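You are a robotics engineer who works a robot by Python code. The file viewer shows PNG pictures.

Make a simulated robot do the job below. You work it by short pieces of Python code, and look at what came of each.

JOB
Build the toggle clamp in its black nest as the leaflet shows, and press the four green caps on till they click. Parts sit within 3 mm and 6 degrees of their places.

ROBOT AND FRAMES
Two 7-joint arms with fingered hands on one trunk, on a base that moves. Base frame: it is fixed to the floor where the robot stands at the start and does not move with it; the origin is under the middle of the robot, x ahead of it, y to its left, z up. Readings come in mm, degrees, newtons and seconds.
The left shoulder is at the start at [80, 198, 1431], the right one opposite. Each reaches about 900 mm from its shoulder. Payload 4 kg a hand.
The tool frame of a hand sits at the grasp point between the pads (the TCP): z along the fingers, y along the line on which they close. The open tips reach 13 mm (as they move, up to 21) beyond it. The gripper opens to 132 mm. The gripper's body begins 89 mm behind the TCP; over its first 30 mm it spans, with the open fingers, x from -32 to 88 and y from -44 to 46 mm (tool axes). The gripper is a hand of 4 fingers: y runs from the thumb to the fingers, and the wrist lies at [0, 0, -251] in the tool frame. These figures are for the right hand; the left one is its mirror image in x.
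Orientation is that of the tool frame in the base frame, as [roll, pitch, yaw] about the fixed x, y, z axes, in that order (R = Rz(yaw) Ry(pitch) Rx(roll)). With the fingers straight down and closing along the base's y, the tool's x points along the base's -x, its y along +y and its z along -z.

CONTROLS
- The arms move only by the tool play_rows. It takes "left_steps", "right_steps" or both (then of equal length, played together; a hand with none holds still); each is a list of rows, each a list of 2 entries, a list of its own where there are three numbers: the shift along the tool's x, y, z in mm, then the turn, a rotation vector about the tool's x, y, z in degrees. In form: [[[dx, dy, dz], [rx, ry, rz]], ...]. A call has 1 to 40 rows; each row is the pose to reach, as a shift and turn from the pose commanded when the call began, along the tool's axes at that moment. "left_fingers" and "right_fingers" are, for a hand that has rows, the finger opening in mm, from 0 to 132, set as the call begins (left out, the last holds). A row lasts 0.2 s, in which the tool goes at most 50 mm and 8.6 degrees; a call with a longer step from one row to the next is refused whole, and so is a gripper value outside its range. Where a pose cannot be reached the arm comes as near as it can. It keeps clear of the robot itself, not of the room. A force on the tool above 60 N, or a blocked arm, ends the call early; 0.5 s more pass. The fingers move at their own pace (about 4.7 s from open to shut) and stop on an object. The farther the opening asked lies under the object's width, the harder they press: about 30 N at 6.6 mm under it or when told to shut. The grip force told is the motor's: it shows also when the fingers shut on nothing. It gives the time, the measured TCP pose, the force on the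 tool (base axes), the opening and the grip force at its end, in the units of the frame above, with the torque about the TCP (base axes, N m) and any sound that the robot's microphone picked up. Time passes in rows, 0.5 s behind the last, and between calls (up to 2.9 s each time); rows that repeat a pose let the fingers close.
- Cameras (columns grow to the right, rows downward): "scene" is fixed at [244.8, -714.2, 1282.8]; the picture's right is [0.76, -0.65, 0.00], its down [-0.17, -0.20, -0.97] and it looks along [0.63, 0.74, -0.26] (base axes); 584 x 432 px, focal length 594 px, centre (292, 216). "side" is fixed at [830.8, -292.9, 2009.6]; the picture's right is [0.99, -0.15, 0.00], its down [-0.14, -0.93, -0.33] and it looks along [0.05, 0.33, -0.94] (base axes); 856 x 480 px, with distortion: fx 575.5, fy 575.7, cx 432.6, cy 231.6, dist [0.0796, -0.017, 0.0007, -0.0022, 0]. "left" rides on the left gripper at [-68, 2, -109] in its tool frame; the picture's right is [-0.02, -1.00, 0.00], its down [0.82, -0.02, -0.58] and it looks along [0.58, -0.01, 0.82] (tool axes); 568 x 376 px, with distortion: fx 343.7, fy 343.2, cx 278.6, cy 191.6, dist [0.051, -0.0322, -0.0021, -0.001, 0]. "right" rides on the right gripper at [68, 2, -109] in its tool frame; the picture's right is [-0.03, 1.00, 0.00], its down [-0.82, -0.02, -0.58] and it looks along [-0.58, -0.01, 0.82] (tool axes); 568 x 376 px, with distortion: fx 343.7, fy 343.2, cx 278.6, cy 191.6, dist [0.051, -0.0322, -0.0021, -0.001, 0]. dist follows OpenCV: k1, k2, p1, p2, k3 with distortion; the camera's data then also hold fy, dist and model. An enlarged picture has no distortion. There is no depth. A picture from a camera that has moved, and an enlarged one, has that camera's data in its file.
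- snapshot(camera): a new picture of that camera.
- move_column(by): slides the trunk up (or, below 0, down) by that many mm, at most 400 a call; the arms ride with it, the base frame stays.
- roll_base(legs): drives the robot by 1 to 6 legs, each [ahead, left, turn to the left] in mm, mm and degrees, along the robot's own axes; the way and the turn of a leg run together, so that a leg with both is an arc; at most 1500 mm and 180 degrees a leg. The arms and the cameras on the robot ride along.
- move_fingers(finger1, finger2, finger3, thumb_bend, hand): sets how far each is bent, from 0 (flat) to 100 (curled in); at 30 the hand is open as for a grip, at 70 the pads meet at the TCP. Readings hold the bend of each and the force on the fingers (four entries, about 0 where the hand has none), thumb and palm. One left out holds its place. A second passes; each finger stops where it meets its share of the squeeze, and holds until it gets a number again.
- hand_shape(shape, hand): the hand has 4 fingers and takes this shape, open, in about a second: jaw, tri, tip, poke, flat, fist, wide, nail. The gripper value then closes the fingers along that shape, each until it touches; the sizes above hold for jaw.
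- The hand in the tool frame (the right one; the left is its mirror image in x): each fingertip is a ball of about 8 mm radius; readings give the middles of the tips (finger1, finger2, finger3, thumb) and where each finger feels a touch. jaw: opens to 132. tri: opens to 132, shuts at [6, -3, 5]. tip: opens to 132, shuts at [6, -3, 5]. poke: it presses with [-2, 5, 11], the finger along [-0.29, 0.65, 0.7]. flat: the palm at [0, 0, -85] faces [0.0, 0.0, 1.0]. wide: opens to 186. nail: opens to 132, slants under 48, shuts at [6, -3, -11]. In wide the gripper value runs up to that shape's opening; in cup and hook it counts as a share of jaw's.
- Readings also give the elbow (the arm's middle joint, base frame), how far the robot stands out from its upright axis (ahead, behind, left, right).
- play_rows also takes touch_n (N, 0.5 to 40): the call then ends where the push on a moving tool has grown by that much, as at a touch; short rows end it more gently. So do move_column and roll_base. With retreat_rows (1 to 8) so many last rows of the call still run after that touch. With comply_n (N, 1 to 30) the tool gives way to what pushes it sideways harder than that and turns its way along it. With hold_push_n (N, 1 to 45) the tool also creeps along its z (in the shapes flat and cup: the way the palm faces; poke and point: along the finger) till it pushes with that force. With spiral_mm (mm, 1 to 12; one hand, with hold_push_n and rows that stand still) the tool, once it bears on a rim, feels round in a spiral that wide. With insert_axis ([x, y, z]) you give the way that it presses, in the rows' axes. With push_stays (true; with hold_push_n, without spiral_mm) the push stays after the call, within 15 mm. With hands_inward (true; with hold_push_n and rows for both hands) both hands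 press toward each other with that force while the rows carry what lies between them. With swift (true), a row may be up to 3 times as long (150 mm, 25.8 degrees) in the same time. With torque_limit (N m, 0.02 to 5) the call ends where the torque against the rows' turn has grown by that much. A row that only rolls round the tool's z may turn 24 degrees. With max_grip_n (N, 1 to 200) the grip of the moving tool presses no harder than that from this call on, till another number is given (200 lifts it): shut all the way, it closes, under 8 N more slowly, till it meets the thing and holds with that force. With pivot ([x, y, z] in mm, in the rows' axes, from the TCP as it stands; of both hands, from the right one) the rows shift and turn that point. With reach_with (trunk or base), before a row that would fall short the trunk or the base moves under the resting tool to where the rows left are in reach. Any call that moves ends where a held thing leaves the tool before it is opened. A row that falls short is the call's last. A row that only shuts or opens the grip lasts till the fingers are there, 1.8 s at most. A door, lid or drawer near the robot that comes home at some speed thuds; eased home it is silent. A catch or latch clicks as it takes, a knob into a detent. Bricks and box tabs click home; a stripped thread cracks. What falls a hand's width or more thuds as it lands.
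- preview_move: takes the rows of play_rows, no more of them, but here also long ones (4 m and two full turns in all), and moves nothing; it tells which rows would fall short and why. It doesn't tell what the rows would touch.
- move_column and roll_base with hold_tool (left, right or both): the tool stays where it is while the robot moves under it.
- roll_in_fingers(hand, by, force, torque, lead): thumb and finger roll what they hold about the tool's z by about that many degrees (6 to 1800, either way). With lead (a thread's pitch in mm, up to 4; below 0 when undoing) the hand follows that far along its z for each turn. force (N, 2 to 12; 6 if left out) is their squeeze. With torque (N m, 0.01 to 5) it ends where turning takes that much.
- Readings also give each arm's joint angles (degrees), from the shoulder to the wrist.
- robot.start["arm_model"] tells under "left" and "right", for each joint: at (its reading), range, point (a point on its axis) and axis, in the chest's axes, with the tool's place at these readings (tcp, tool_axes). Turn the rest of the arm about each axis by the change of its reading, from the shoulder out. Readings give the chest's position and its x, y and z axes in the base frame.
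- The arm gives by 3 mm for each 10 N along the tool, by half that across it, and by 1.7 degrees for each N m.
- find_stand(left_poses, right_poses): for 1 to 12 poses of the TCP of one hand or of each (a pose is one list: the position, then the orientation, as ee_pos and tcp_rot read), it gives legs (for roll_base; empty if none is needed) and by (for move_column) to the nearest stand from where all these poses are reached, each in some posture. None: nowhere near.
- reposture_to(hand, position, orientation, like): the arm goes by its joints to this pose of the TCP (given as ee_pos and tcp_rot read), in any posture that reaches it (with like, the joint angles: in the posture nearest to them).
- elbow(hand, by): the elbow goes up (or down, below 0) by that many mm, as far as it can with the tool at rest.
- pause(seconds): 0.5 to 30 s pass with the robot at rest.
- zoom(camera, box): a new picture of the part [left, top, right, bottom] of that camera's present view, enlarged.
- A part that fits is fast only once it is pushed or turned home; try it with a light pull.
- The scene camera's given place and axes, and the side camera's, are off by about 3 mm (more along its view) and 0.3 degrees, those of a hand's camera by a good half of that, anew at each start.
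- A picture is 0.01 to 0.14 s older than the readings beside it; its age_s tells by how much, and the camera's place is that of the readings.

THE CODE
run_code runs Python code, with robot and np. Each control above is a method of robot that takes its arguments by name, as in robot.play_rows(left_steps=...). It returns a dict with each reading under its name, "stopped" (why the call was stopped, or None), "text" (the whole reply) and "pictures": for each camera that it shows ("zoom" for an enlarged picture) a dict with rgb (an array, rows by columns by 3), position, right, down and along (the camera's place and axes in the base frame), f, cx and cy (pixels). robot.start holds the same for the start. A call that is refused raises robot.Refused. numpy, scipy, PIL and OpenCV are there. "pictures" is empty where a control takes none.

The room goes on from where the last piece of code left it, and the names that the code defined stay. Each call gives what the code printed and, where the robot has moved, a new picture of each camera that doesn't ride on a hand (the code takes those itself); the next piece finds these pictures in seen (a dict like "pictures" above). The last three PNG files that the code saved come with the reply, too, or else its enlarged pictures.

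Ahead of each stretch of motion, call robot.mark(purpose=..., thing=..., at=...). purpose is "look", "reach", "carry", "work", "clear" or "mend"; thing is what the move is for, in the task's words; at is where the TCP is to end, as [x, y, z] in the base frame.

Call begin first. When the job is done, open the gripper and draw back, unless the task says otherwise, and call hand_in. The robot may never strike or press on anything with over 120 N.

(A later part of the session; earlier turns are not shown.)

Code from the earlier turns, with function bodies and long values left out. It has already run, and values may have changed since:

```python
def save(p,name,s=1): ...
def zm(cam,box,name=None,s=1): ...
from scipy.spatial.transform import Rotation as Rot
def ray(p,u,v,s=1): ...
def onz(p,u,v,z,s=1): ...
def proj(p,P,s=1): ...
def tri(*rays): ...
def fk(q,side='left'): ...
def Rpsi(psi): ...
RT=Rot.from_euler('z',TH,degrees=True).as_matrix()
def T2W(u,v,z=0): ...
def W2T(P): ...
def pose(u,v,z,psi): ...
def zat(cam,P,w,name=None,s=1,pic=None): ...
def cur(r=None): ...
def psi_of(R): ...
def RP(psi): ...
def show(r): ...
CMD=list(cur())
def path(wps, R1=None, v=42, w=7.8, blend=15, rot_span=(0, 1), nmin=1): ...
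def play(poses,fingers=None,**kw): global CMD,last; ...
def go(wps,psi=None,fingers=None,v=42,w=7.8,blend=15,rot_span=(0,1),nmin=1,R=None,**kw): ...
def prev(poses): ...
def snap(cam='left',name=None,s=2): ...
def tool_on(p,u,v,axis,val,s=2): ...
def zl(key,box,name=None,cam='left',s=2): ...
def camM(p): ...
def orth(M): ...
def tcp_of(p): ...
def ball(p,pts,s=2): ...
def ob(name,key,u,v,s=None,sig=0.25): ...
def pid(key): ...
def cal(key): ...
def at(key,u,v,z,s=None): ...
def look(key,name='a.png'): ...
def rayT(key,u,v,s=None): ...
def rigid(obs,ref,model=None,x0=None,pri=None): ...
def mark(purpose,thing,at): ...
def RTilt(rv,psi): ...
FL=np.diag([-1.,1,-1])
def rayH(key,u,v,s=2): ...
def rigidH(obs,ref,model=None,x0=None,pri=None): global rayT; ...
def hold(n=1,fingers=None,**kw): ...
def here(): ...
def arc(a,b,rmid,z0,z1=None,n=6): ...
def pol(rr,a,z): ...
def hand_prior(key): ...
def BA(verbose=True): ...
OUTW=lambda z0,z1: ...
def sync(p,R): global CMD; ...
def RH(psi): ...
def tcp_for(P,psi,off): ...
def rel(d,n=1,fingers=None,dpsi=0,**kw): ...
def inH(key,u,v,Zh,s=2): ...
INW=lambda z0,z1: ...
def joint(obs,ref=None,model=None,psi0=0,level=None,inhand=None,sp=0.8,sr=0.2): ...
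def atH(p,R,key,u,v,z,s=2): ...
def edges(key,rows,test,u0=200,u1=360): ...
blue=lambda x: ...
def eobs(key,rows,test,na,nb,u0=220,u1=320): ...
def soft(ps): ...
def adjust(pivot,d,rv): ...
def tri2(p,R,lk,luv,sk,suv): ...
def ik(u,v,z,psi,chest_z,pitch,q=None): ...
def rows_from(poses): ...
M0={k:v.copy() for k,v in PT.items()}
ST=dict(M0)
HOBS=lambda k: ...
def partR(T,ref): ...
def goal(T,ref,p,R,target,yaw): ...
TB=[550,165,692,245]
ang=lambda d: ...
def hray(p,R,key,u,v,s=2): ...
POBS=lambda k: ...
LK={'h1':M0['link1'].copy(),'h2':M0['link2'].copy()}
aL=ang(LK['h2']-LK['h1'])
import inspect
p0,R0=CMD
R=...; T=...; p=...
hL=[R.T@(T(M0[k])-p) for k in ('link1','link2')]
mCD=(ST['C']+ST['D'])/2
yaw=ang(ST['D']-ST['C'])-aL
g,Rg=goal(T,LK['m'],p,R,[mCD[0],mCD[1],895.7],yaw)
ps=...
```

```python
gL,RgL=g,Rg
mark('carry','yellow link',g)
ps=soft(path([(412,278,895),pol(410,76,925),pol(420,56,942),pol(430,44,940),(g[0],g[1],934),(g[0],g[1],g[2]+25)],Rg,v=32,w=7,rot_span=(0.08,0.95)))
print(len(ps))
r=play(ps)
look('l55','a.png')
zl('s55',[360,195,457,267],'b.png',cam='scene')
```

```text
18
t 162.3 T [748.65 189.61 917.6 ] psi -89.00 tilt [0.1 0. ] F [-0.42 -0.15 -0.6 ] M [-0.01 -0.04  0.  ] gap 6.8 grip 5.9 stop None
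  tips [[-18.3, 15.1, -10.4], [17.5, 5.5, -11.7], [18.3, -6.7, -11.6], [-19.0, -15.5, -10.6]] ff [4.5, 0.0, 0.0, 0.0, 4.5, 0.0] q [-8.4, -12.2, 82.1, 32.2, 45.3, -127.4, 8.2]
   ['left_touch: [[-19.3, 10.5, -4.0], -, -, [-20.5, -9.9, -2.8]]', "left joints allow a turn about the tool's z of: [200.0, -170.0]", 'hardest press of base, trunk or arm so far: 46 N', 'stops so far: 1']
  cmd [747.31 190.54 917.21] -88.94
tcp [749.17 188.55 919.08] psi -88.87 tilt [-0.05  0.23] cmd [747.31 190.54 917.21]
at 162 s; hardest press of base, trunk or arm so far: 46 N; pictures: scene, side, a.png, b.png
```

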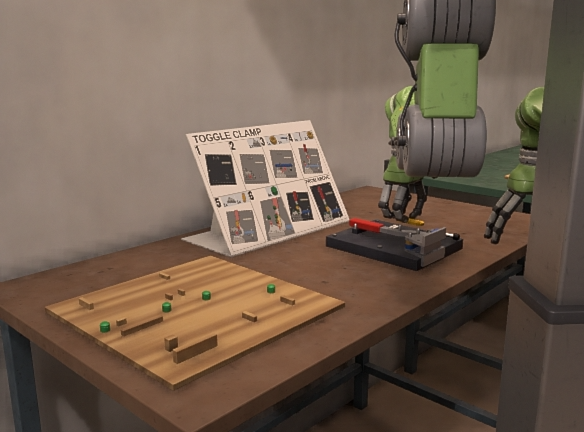

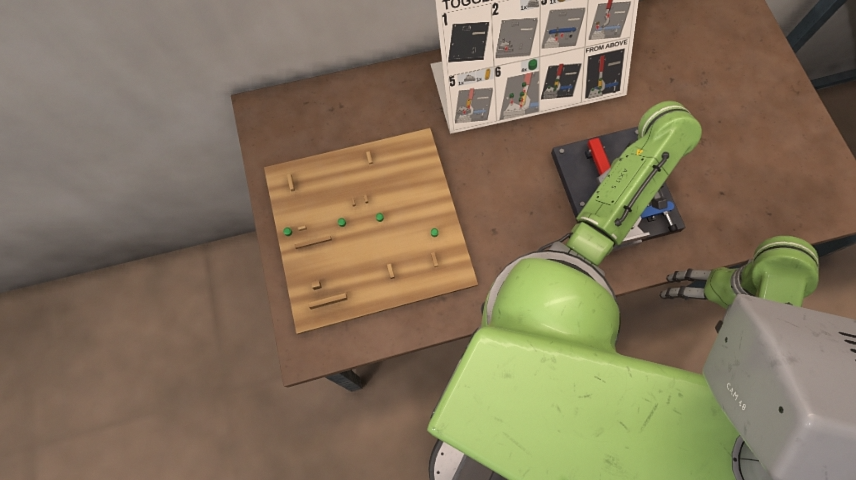

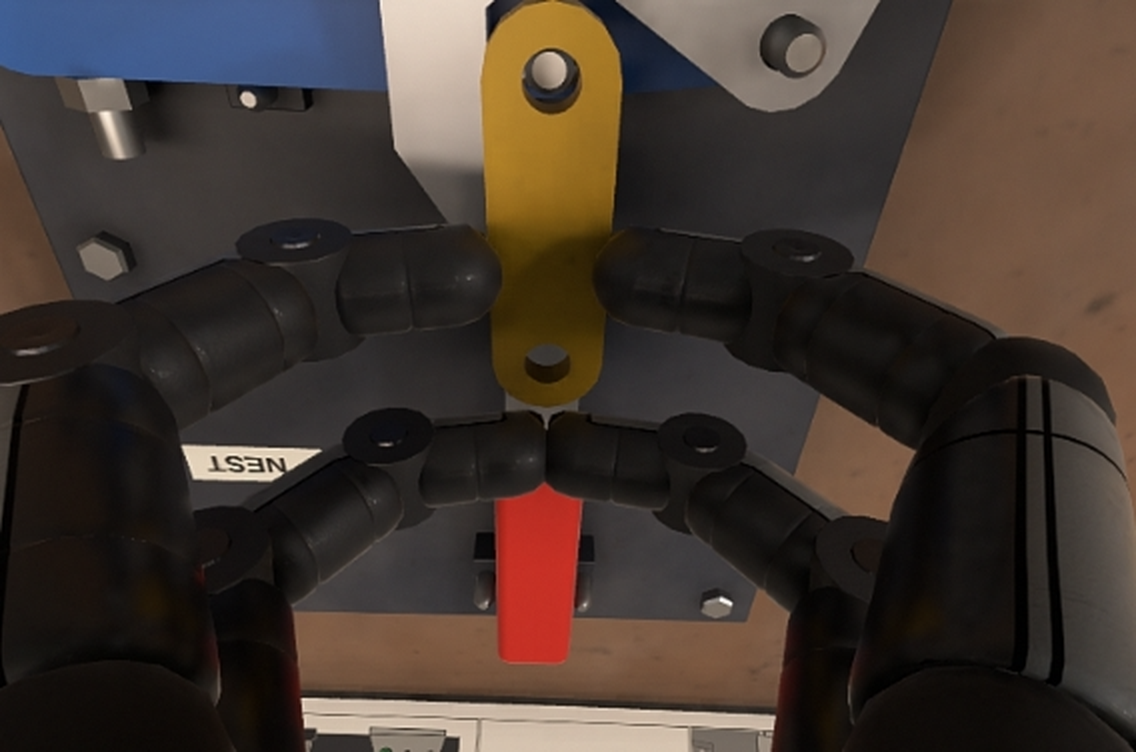

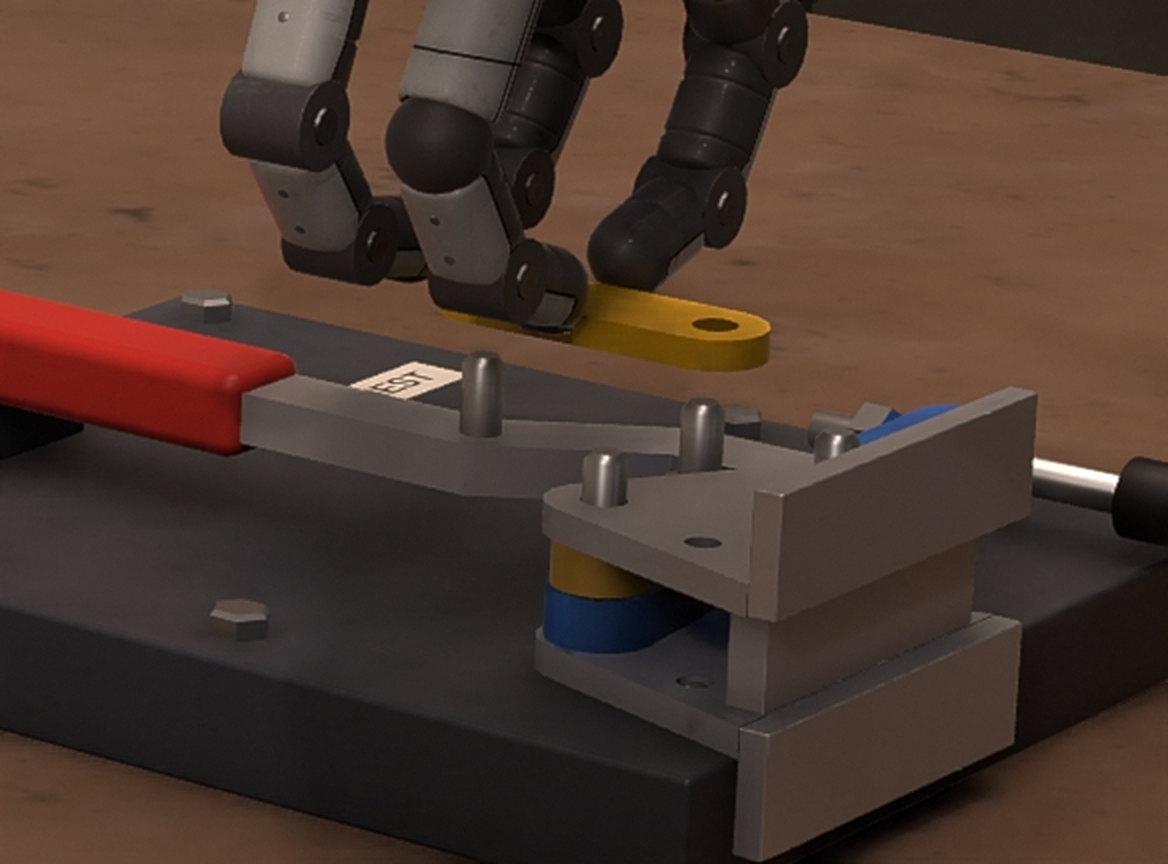

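```python
T,p,R=joint([('P','link1','l55',552,81),('P','link2','l55',546.5,363.5),('S','C','l55',549,70),('S','A','l55',805,53),('S','boltR','l55',100,259),('S','nh1','l55',583,604),('S','nh2','l55',482,603),('P','link1','s55',715,324.5)],ref=LK['m'],psi0=88,level=3)
print(T(M0['link1'])-ST['C'],T(M0['link2'])-ST['D'])
for k,uv in dict(C=(702,401),D=(482,354),A=(603,453),B=(836,433)).items():
    c,d=rayT('s55',*uv);X=ST[k];print(k,c+d*((X-c)@d)-X)
print(atH(p,R,'l55',506,402,889.7),atH(p,R,'l55',578,404,889.7))
zl('l55z',[225,5,330,75],'a.png')
zl('l55y',[225,160,330,230],'b.png')
```

```text
hand [747.68 189.14 917.72] d [-1.24  0.06 -0.62  0.32  0.33  0.11] cmd [747.31 190.54 917.21] res/sig [0.8, 0.1, 0.9, 1.7, 0.9, 1.5, 1.7, 0.7]
part [748.32 167.56 921.13] rot [1.19 0.02 0.08] in hand [21.56  0.18  3.58] [  1.17  -0.43 176.9 ]
[-0.21 -1.72 15.33] [-0.25 -1.31 16.26]
C [0.01 0.06 0.13]
D [-0.04  0.12  0.11]
A [ 0.   -0.17 -0.29]
B [-0.12  0.02 -0.32]
[757.13 224.98 889.7 ] [739.25 224.9  889.7 ]
at 162 s; hardest press of base, trunk or arm so far: 46 N; pictures: a.png, b.png
```

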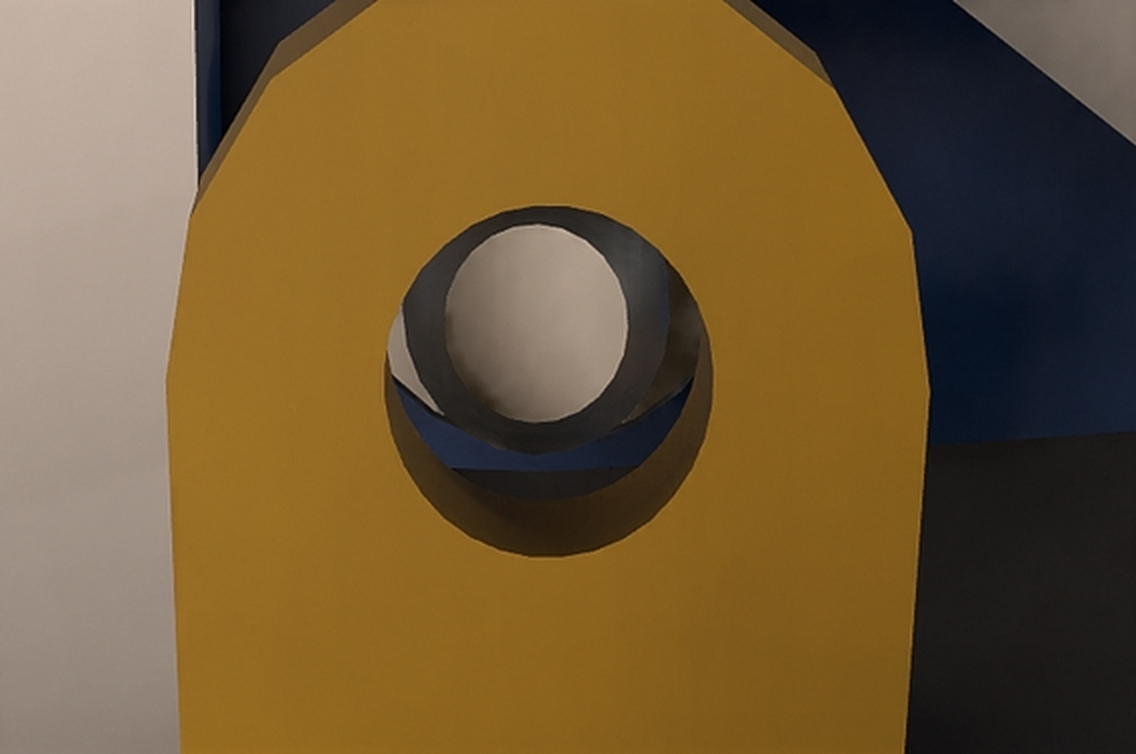

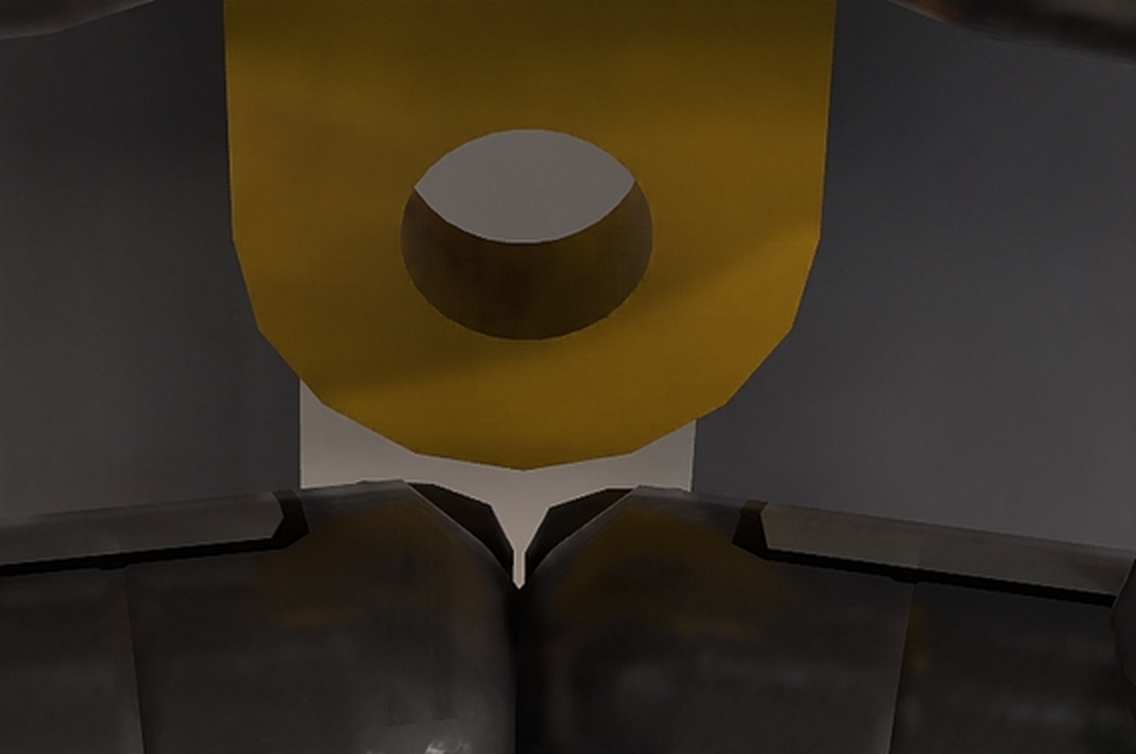

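```python
p0,R0=CMD
ds=[(0.2,1.2,-3),(0.23,1.55,-6.5),(0.23,1.55,-9.5),(0.23,1.55,-12),(0.23,1.55,-15),(0.23,1.55,-19),(0.23,1.55,-22.5),(0.23,1.55,-25)]
r=play([(p0+RT@np.array(d),R0) for d in ds],touch_n=2.2)
look('l56','a.png')
zl('s56',[360,195,457,267],'b.png',cam='scene')
```

```text
t 164.7 T [747.18 190.79 892.4 ] psi -89.00 tilt [0.1 0. ] F [ 0.1  -0.01  1.1 ] M [-0.02  0.01 -0.01] gap 7.0 grip 4.8 stop None
  tips [[-18.3, 15.1, -10.4], [17.5, 5.5, -11.7], [18.3, -6.7, -11.6], [-18.9, -15.5, -10.8]] ff [5.3, 0.0, 0.1, 0.0, 5.7, 0.0] q [-8.2, -11.5, 78.0, 32.9, 42.7, -123.2, 5.4]
   ['left_touch: [[-19.2, 9.3, -3.9], -, -, [-19.9, -9.7, -4.6]]', "left joints allow a turn about the tool's z of: [200.0, -170.0]", 'hardest press of base, trunk or arm so far: 46 N', 'stops so far: 1']
  cmd [747.54 192.09 892.21] -88.94
tcp [747.31 188.8  892.6 ] psi -88.87 tilt [-0.    0.08] cmd [747.54 192.09 892.21]
at 165 s; hardest press of base, trunk or arm so far: 46 N; pictures: scene, side, a.png, b.png
```

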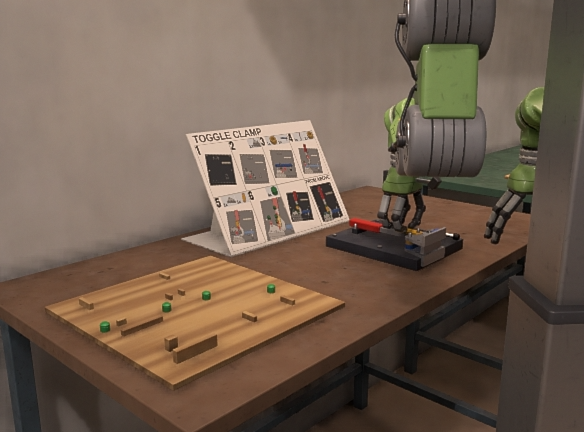

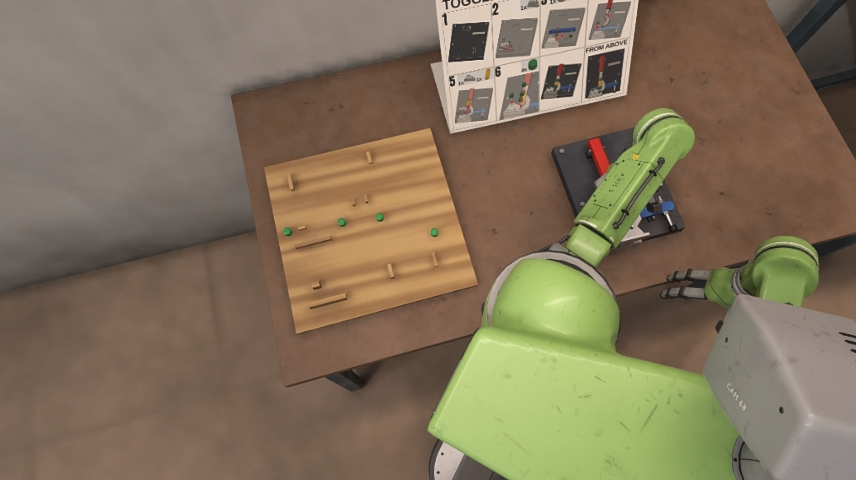

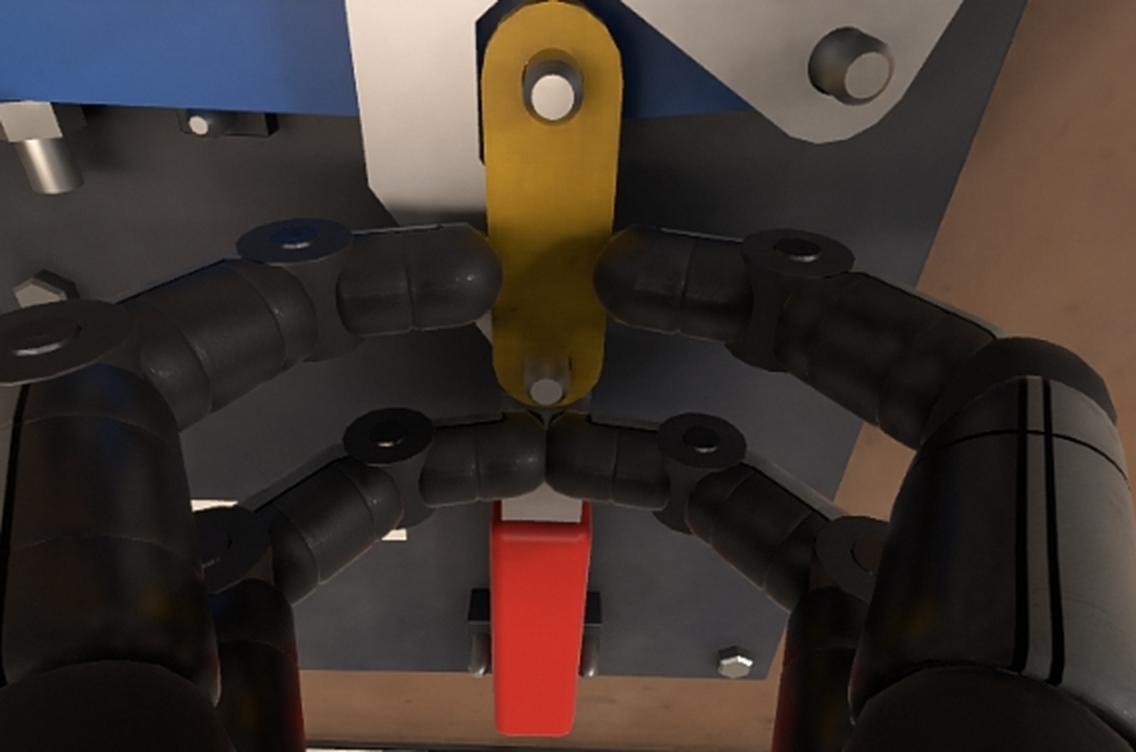

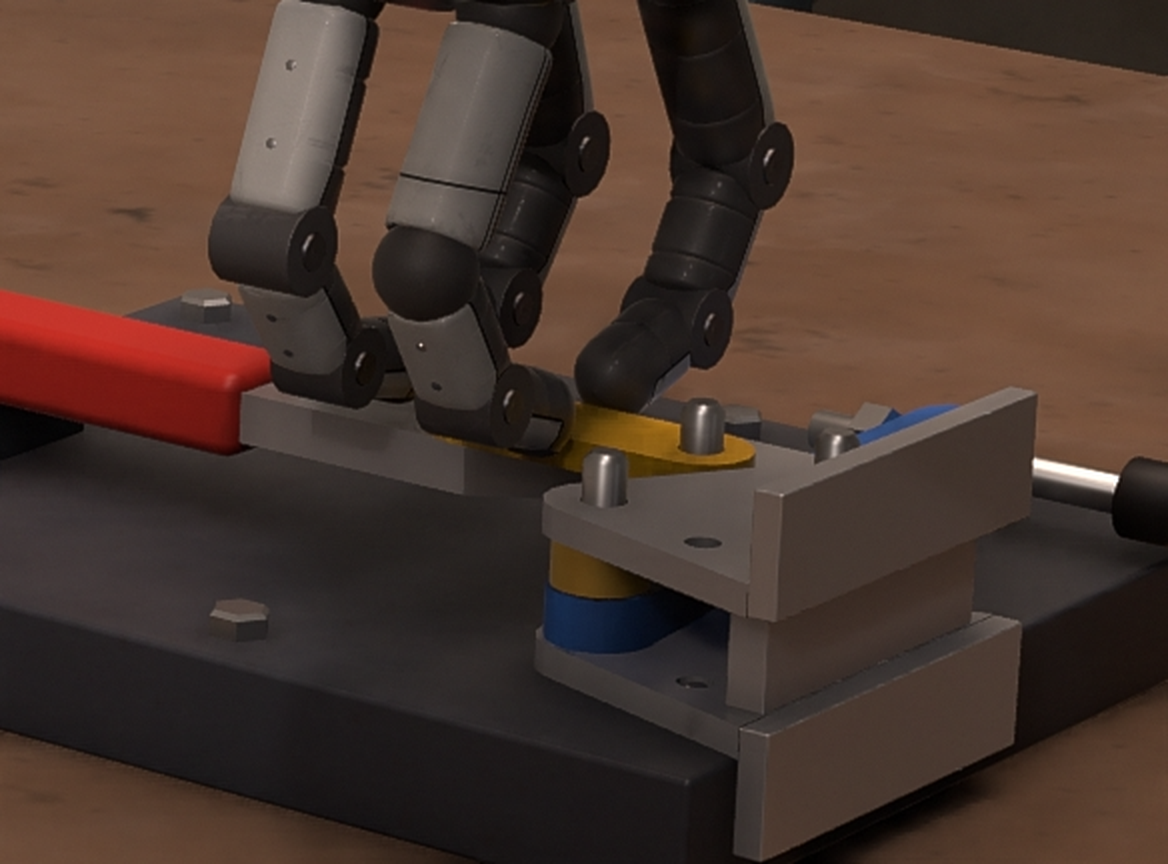

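```python
mark('clear','yellow link',(735,203,942))
r=rel([0,0,0.5],2,23,max_grip_n=200)
r=go([(747.5,192.1,922),(735,203,942)],v=25,blend=8)
look('l57','a.png')
zl('s57',[360,195,457,267],'b.png',cam='scene')
import types
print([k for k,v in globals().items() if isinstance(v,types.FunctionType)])
```

```text
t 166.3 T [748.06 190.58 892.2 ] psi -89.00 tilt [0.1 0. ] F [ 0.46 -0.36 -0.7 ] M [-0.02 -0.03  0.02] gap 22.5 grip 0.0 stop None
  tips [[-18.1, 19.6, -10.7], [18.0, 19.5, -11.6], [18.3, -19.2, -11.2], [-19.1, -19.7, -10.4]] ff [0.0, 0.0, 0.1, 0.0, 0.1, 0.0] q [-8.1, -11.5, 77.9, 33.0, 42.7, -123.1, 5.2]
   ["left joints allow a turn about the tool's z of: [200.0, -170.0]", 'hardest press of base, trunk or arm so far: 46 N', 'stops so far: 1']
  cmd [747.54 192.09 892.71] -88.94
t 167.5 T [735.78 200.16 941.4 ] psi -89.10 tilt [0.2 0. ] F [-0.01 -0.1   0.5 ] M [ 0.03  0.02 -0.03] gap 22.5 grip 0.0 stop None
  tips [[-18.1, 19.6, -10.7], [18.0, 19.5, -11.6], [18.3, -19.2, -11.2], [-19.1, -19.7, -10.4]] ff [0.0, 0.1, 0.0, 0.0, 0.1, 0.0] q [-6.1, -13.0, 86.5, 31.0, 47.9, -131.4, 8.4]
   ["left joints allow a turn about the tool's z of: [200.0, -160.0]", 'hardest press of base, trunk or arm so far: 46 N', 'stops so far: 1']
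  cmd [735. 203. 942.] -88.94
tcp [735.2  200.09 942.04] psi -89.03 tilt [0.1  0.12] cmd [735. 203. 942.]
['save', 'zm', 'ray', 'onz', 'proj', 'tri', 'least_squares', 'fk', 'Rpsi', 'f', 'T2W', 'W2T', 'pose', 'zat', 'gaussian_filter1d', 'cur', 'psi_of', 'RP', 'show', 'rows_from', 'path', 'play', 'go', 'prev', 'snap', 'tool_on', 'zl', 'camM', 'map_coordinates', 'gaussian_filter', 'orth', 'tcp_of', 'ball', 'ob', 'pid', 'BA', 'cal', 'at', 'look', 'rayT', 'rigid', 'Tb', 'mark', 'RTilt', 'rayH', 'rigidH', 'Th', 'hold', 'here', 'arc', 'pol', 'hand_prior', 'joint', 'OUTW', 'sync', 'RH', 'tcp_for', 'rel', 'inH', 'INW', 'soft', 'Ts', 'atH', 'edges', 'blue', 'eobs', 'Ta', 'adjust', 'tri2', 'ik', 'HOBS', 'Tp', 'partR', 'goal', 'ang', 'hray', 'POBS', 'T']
at 168 s; hardest press of base, trunk or arm so far: 46 N; pictures: scene, side, a.png, b.png
```

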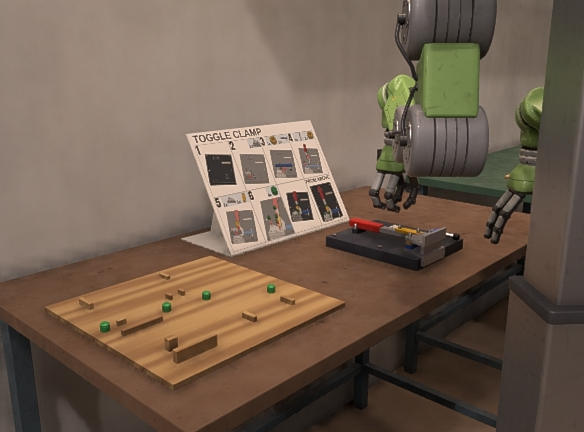

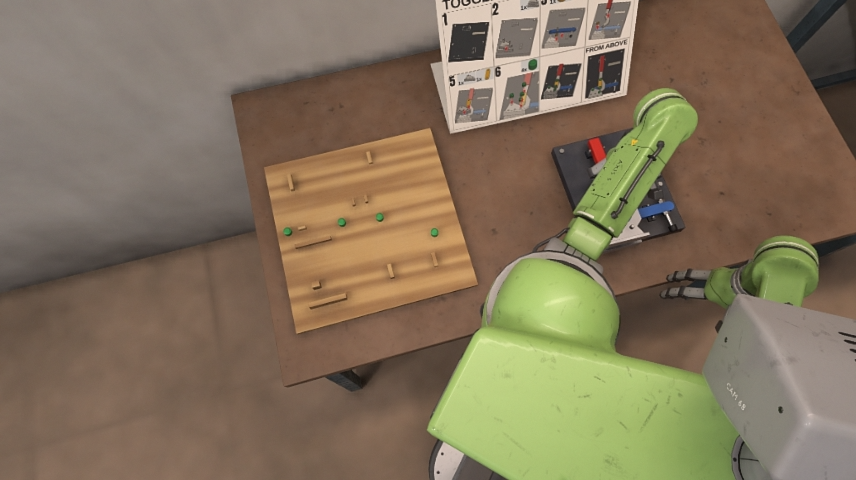

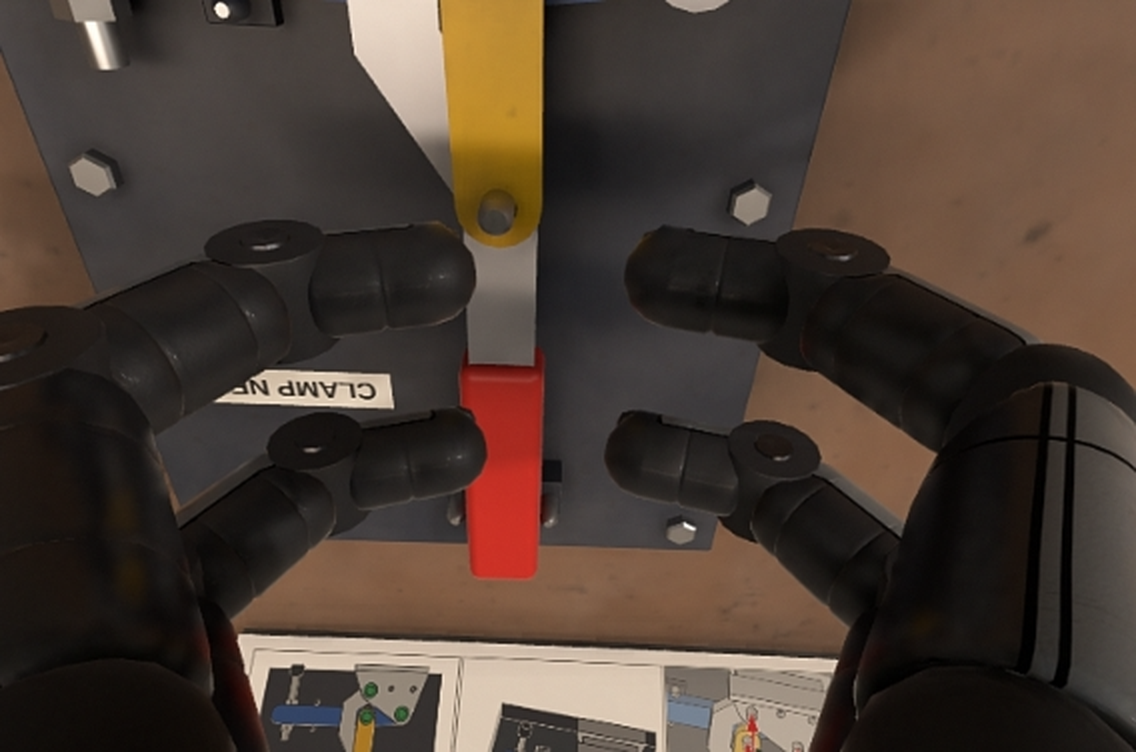

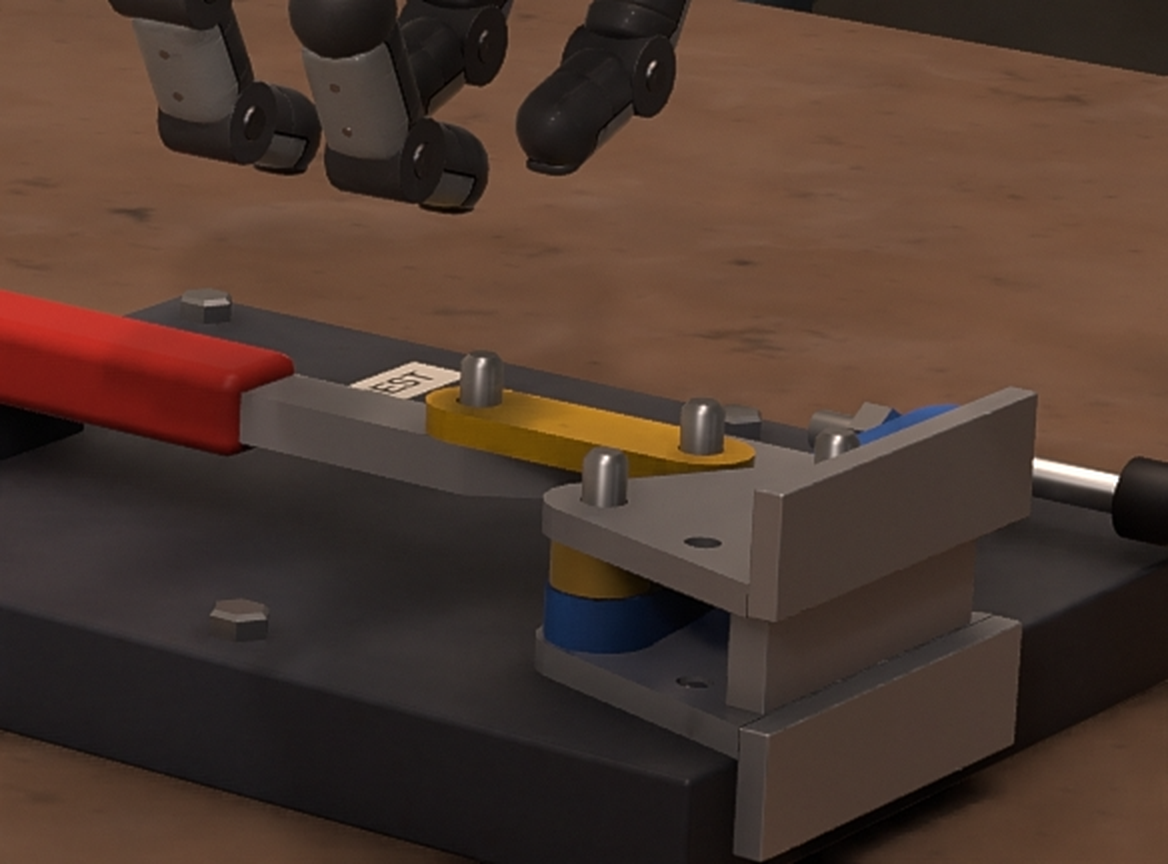

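```python
zm('side',[480,45,640,135],'a.png',1.5)
zl('t57',[275,185,453,285],'b.png',cam='side',s=1.5)
zm('scene',[245,175,342,247],'c.png',2)
```

```text
at 168 s; hardest press of base, trunk or arm so far: 46 N; pictures: a.png, b.png, c.png
```

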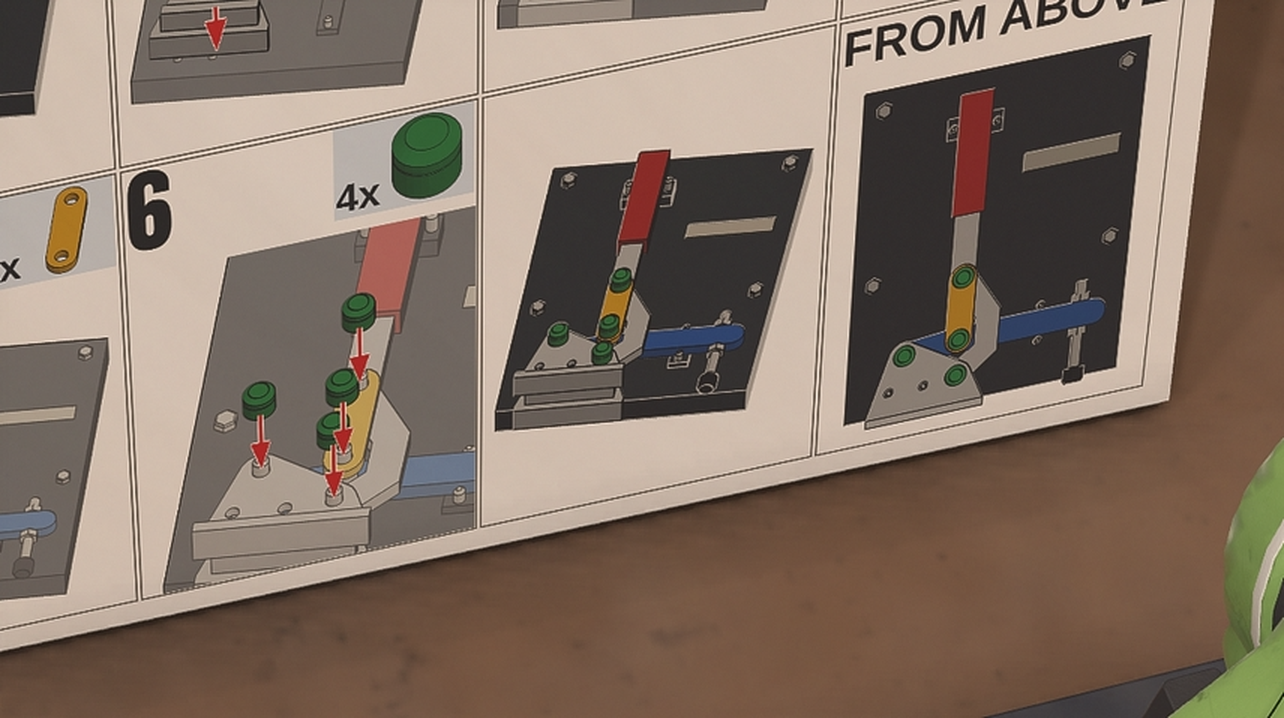

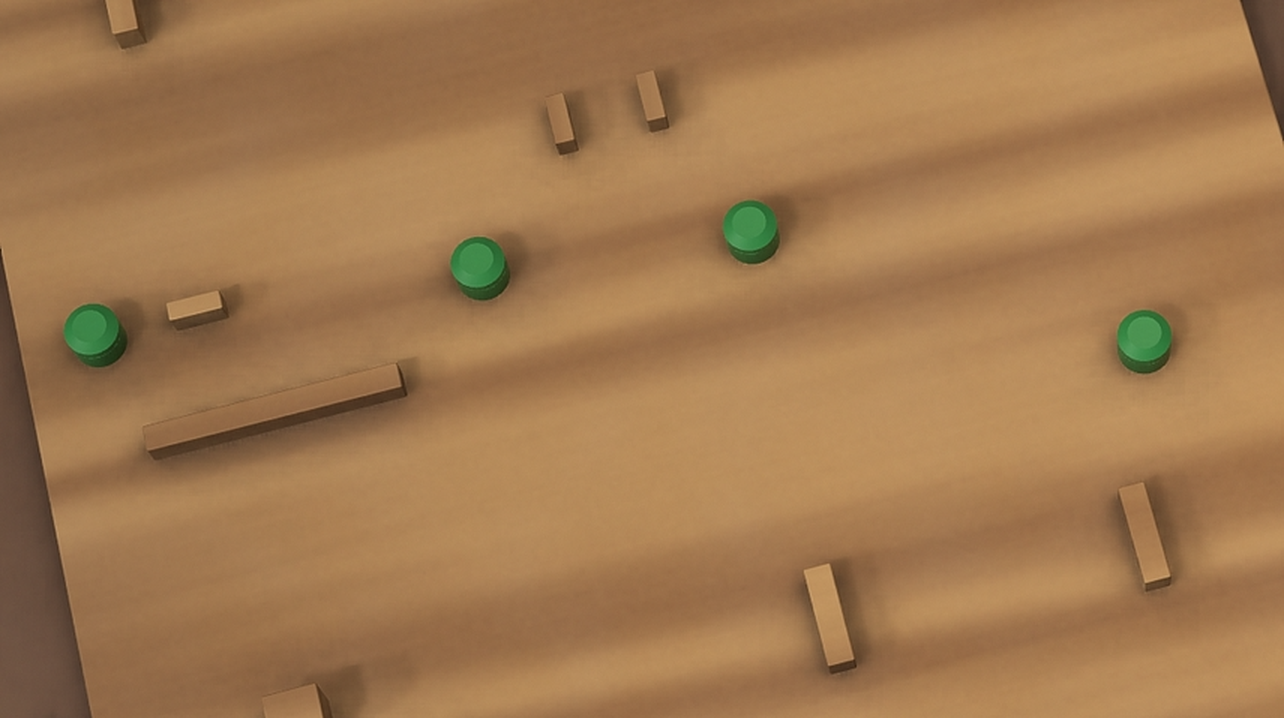

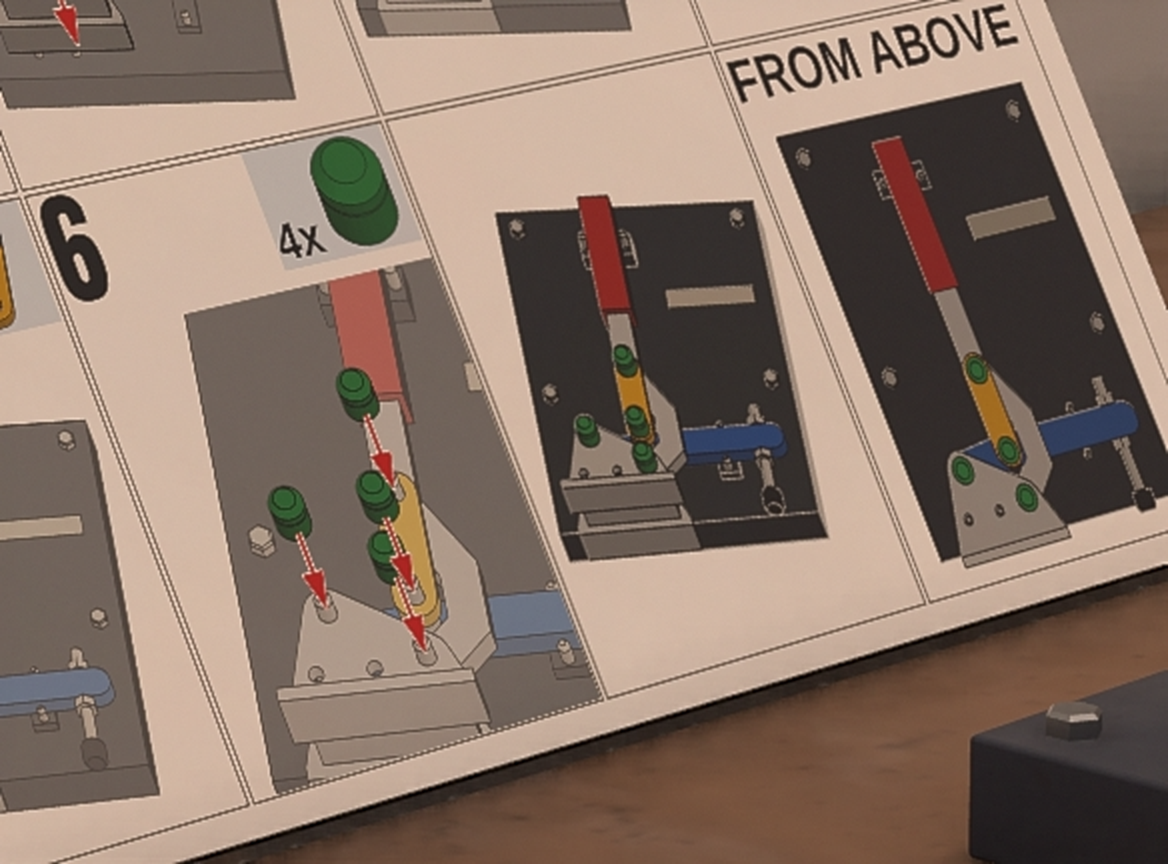

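```python
for k,uv in dict(cap1=(91,326),cap2=(477,259),cap3=(749,222),cap4=(1144,331)).items(): print(k,at('t57',*uv,863.15)-ST[k])
for uv in [(641,121),(667,116),(636,74),(655,70),(556,142),(576,138),(166,306),(169,320),(397,364),(402,386)]: print(at('t57',*uv,858))
def RHT(psi,th=0): return RH(psi)@Rot.from_euler('y',th,degrees=True).as_matrix()
def WR(R): return RT@R@FL
OFF=np.array([18.2,0.2,-5.])
Rc=RHT(-90,10);gc=np.r_[ST['cap2'][:2],860.4]-Rc@OFF;print(gc)
ps=soft(path([pol(425,48,946),pol(420,58,946),pol(412,76,942),pol(425,100,930),gc+[0,0,42],gc+[0,0,8]],WR(Rc),v=40,rot_span=(0.55,0.92)))
print(len(ps));prev(ps)
```

```text
cap1 [ 0.3  -0.5  -0.02]
cap2 [-0.18 -0.55  0.02]
cap3 [-0.05 -0.1   0.01]
cap4 [0.18 0.4  0.  ]
[235.79 330.85 858.  ]
[243.66 330.39 858.  ]
[237.75 346.12 858.  ]
[243.55 345.89 858.  ]
[209.76 330.89 858.  ]
[215.81 330.59 858.  ]
[ 87.57 310.08 858.  ]
[ 87.6  305.53 858.  ]
[149.55 274.56 858.  ]
[149.56 267.51 858.  ]
[179.43 316.09 868.48]
19
every row is in reach
left fingertips at the last pose, as now bent (base frame): [[724.0, 158.0, 885.0], [720.0, 194.0, 891.0], [682.0, 189.0, 891.0], [685.0, 153.0, 884.0]]
at 168 s; hardest press of base, trunk or arm so far: 46 N; pictures: scene, side
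```

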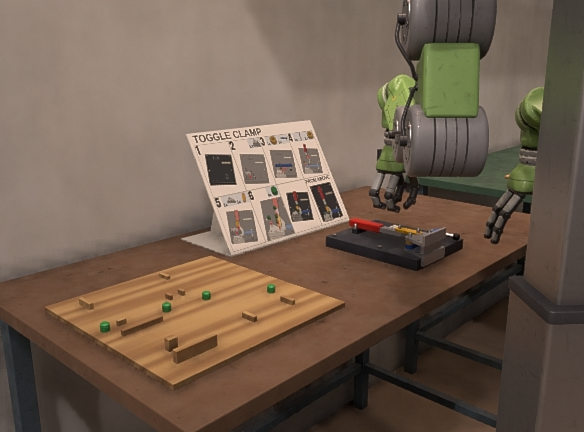

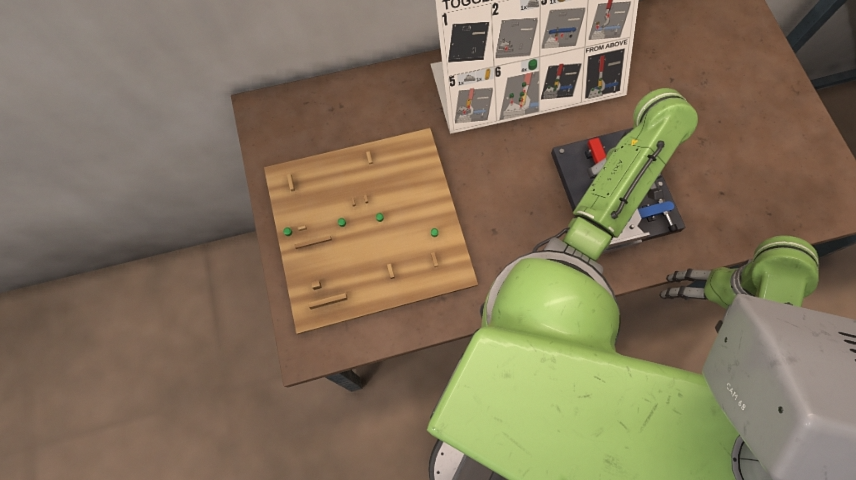

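```python
mark('reach','green cap',gc)
r=robot.hand_shape(shape='jaw',hand='left');last=r;show(r)
ps=soft(path([pol(425,48,946),pol(420,58,946),pol(412,76,942),pol(425,100,930),gc+[0,0,42],gc+[0,0,9]],WR(Rc),v=37,rot_span=(0.55,0.92)))
print(len(ps))
r=play(ps,28)
look('l58','a.png')
zl('s58',[118,262,215,334],'b.png',cam='scene')
```

```text
t 168.4 T [736.08 200.12 941.3 ] psi -89.00 tilt [0.1 0. ] F [0.31 0.06 0.4 ] M [ 0.01  0.01 -0.02] gap 126.3 grip 0.1 stop None
  tips [[-18.1, 73.5, 5.8], [18.1, 72.1, 6.6], [17.7, -72.1, 6.0], [-19.4, -73.0, 6.1]] ff [0.0, 0.0, 0.0, 0.0, 0.0, 0.0] q [-6.1, -12.9, 86.5, 30.9, 47.9, -131.4, 8.5]
   ['hardest press of base, trunk or arm so far: 46 N', 'stops so far: 1']
21
t 173.8 T [180.98 315.69 878.2 ] psi -89.90 tilt [-0.02 10.05] F [ 0.5  -0.06 -0.7 ] M [-0.02  0.    0.02] gap 28.4 grip 0.0 stop None
  tips [[-17.9, 20.7, 5.5], [18.0, 22.2, 5.0], [18.2, -21.9, 5.3], [-18.8, -21.7, 5.1]] ff [0.0, 0.0, 0.0, 0.0, 0.0, 0.0] q [75.3, -14.4, 65.9, 52.1, 44.3, -116.5, -81.9]
   ["left joints allow a turn about the tool's z of: [100.0, -260.0]", 'hardest press of base, trunk or arm so far: 46 N', 'stops so far: 1']
  cmd [179.43 316.09 877.48] -90.00
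tcp [180.32 315.   876.38] psi -89.83 tilt [ 0.04 10.08] cmd [179.43 316.09 877.48]
at 174 s; hardest press of base, trunk or arm so far: 46 N; pictures: scene, side, a.png, b.png
```

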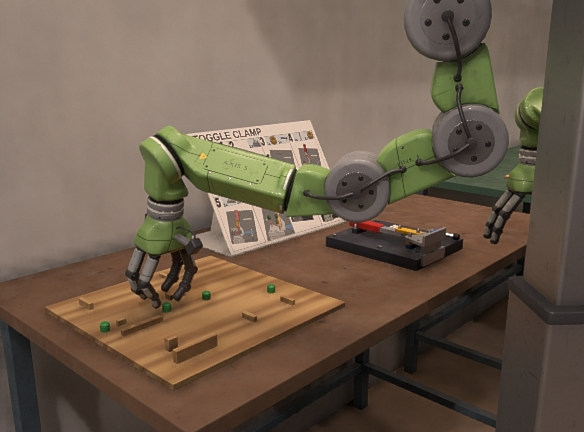

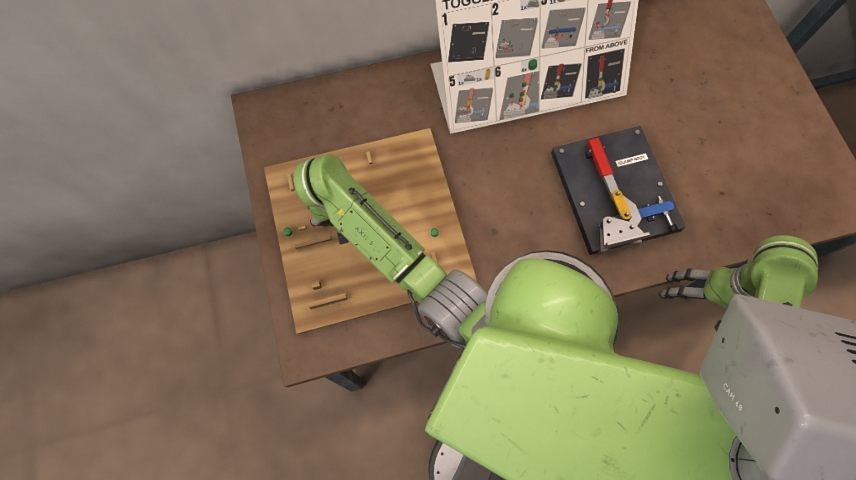

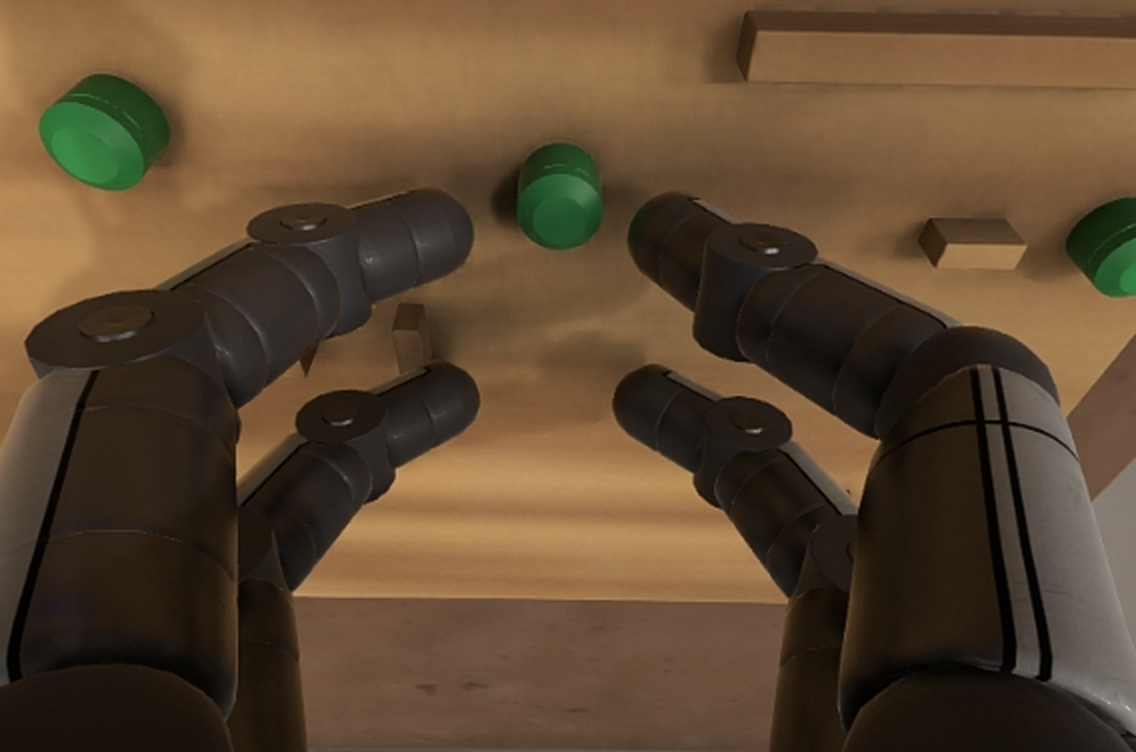

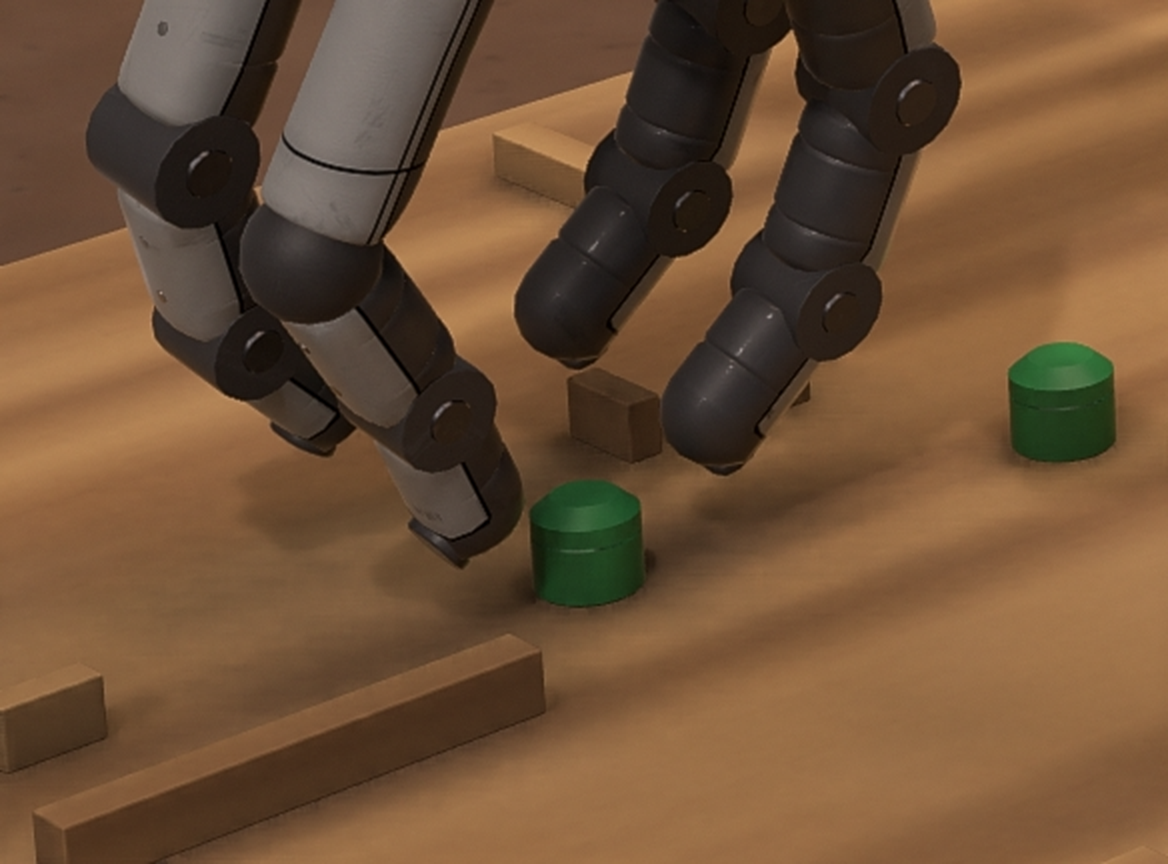

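```python
p,R=joint([('S','cap2','l58',560,217),('S','cap3','l58',84,152),('S','blk1','l58',935,267)])
print(inH('l58',431,231,-5),inH('l58',671,235,-5))
print(np.r_[ST['cap2'][:2],860.4]-(p+R@OFF))
for uv,h in (((714,410),(18,21.3,-5.2)),((564,310),(-18,22,-5))):
    c,d=rayT('s58',*uv);X=p+R@np.array(h);print(c+d*((X-c)@d)-X)
zl('l58z',[185,55,365,175],'a.png')
zl('t58',TB,'b.png',cam='side',s=1.5)
```

```text
hand [181.06 315.43 878.23] d [ 0.41  0.08  0.94 -0.03  0.01  0.14] cmd [179.43 316.09 877.48] res/sig [1.9, 0.5, 1.2]
[18.9  20.67 -5.  ] [ 19.14 -21.1   -5.  ]
[-1.72  0.65 -9.72]
[-0.17 -0.39 -1.01]
[-1.22  0.11 -1.49]
at 174 s; hardest press of base, trunk or arm so far: 46 N; pictures: a.png, b.png
```

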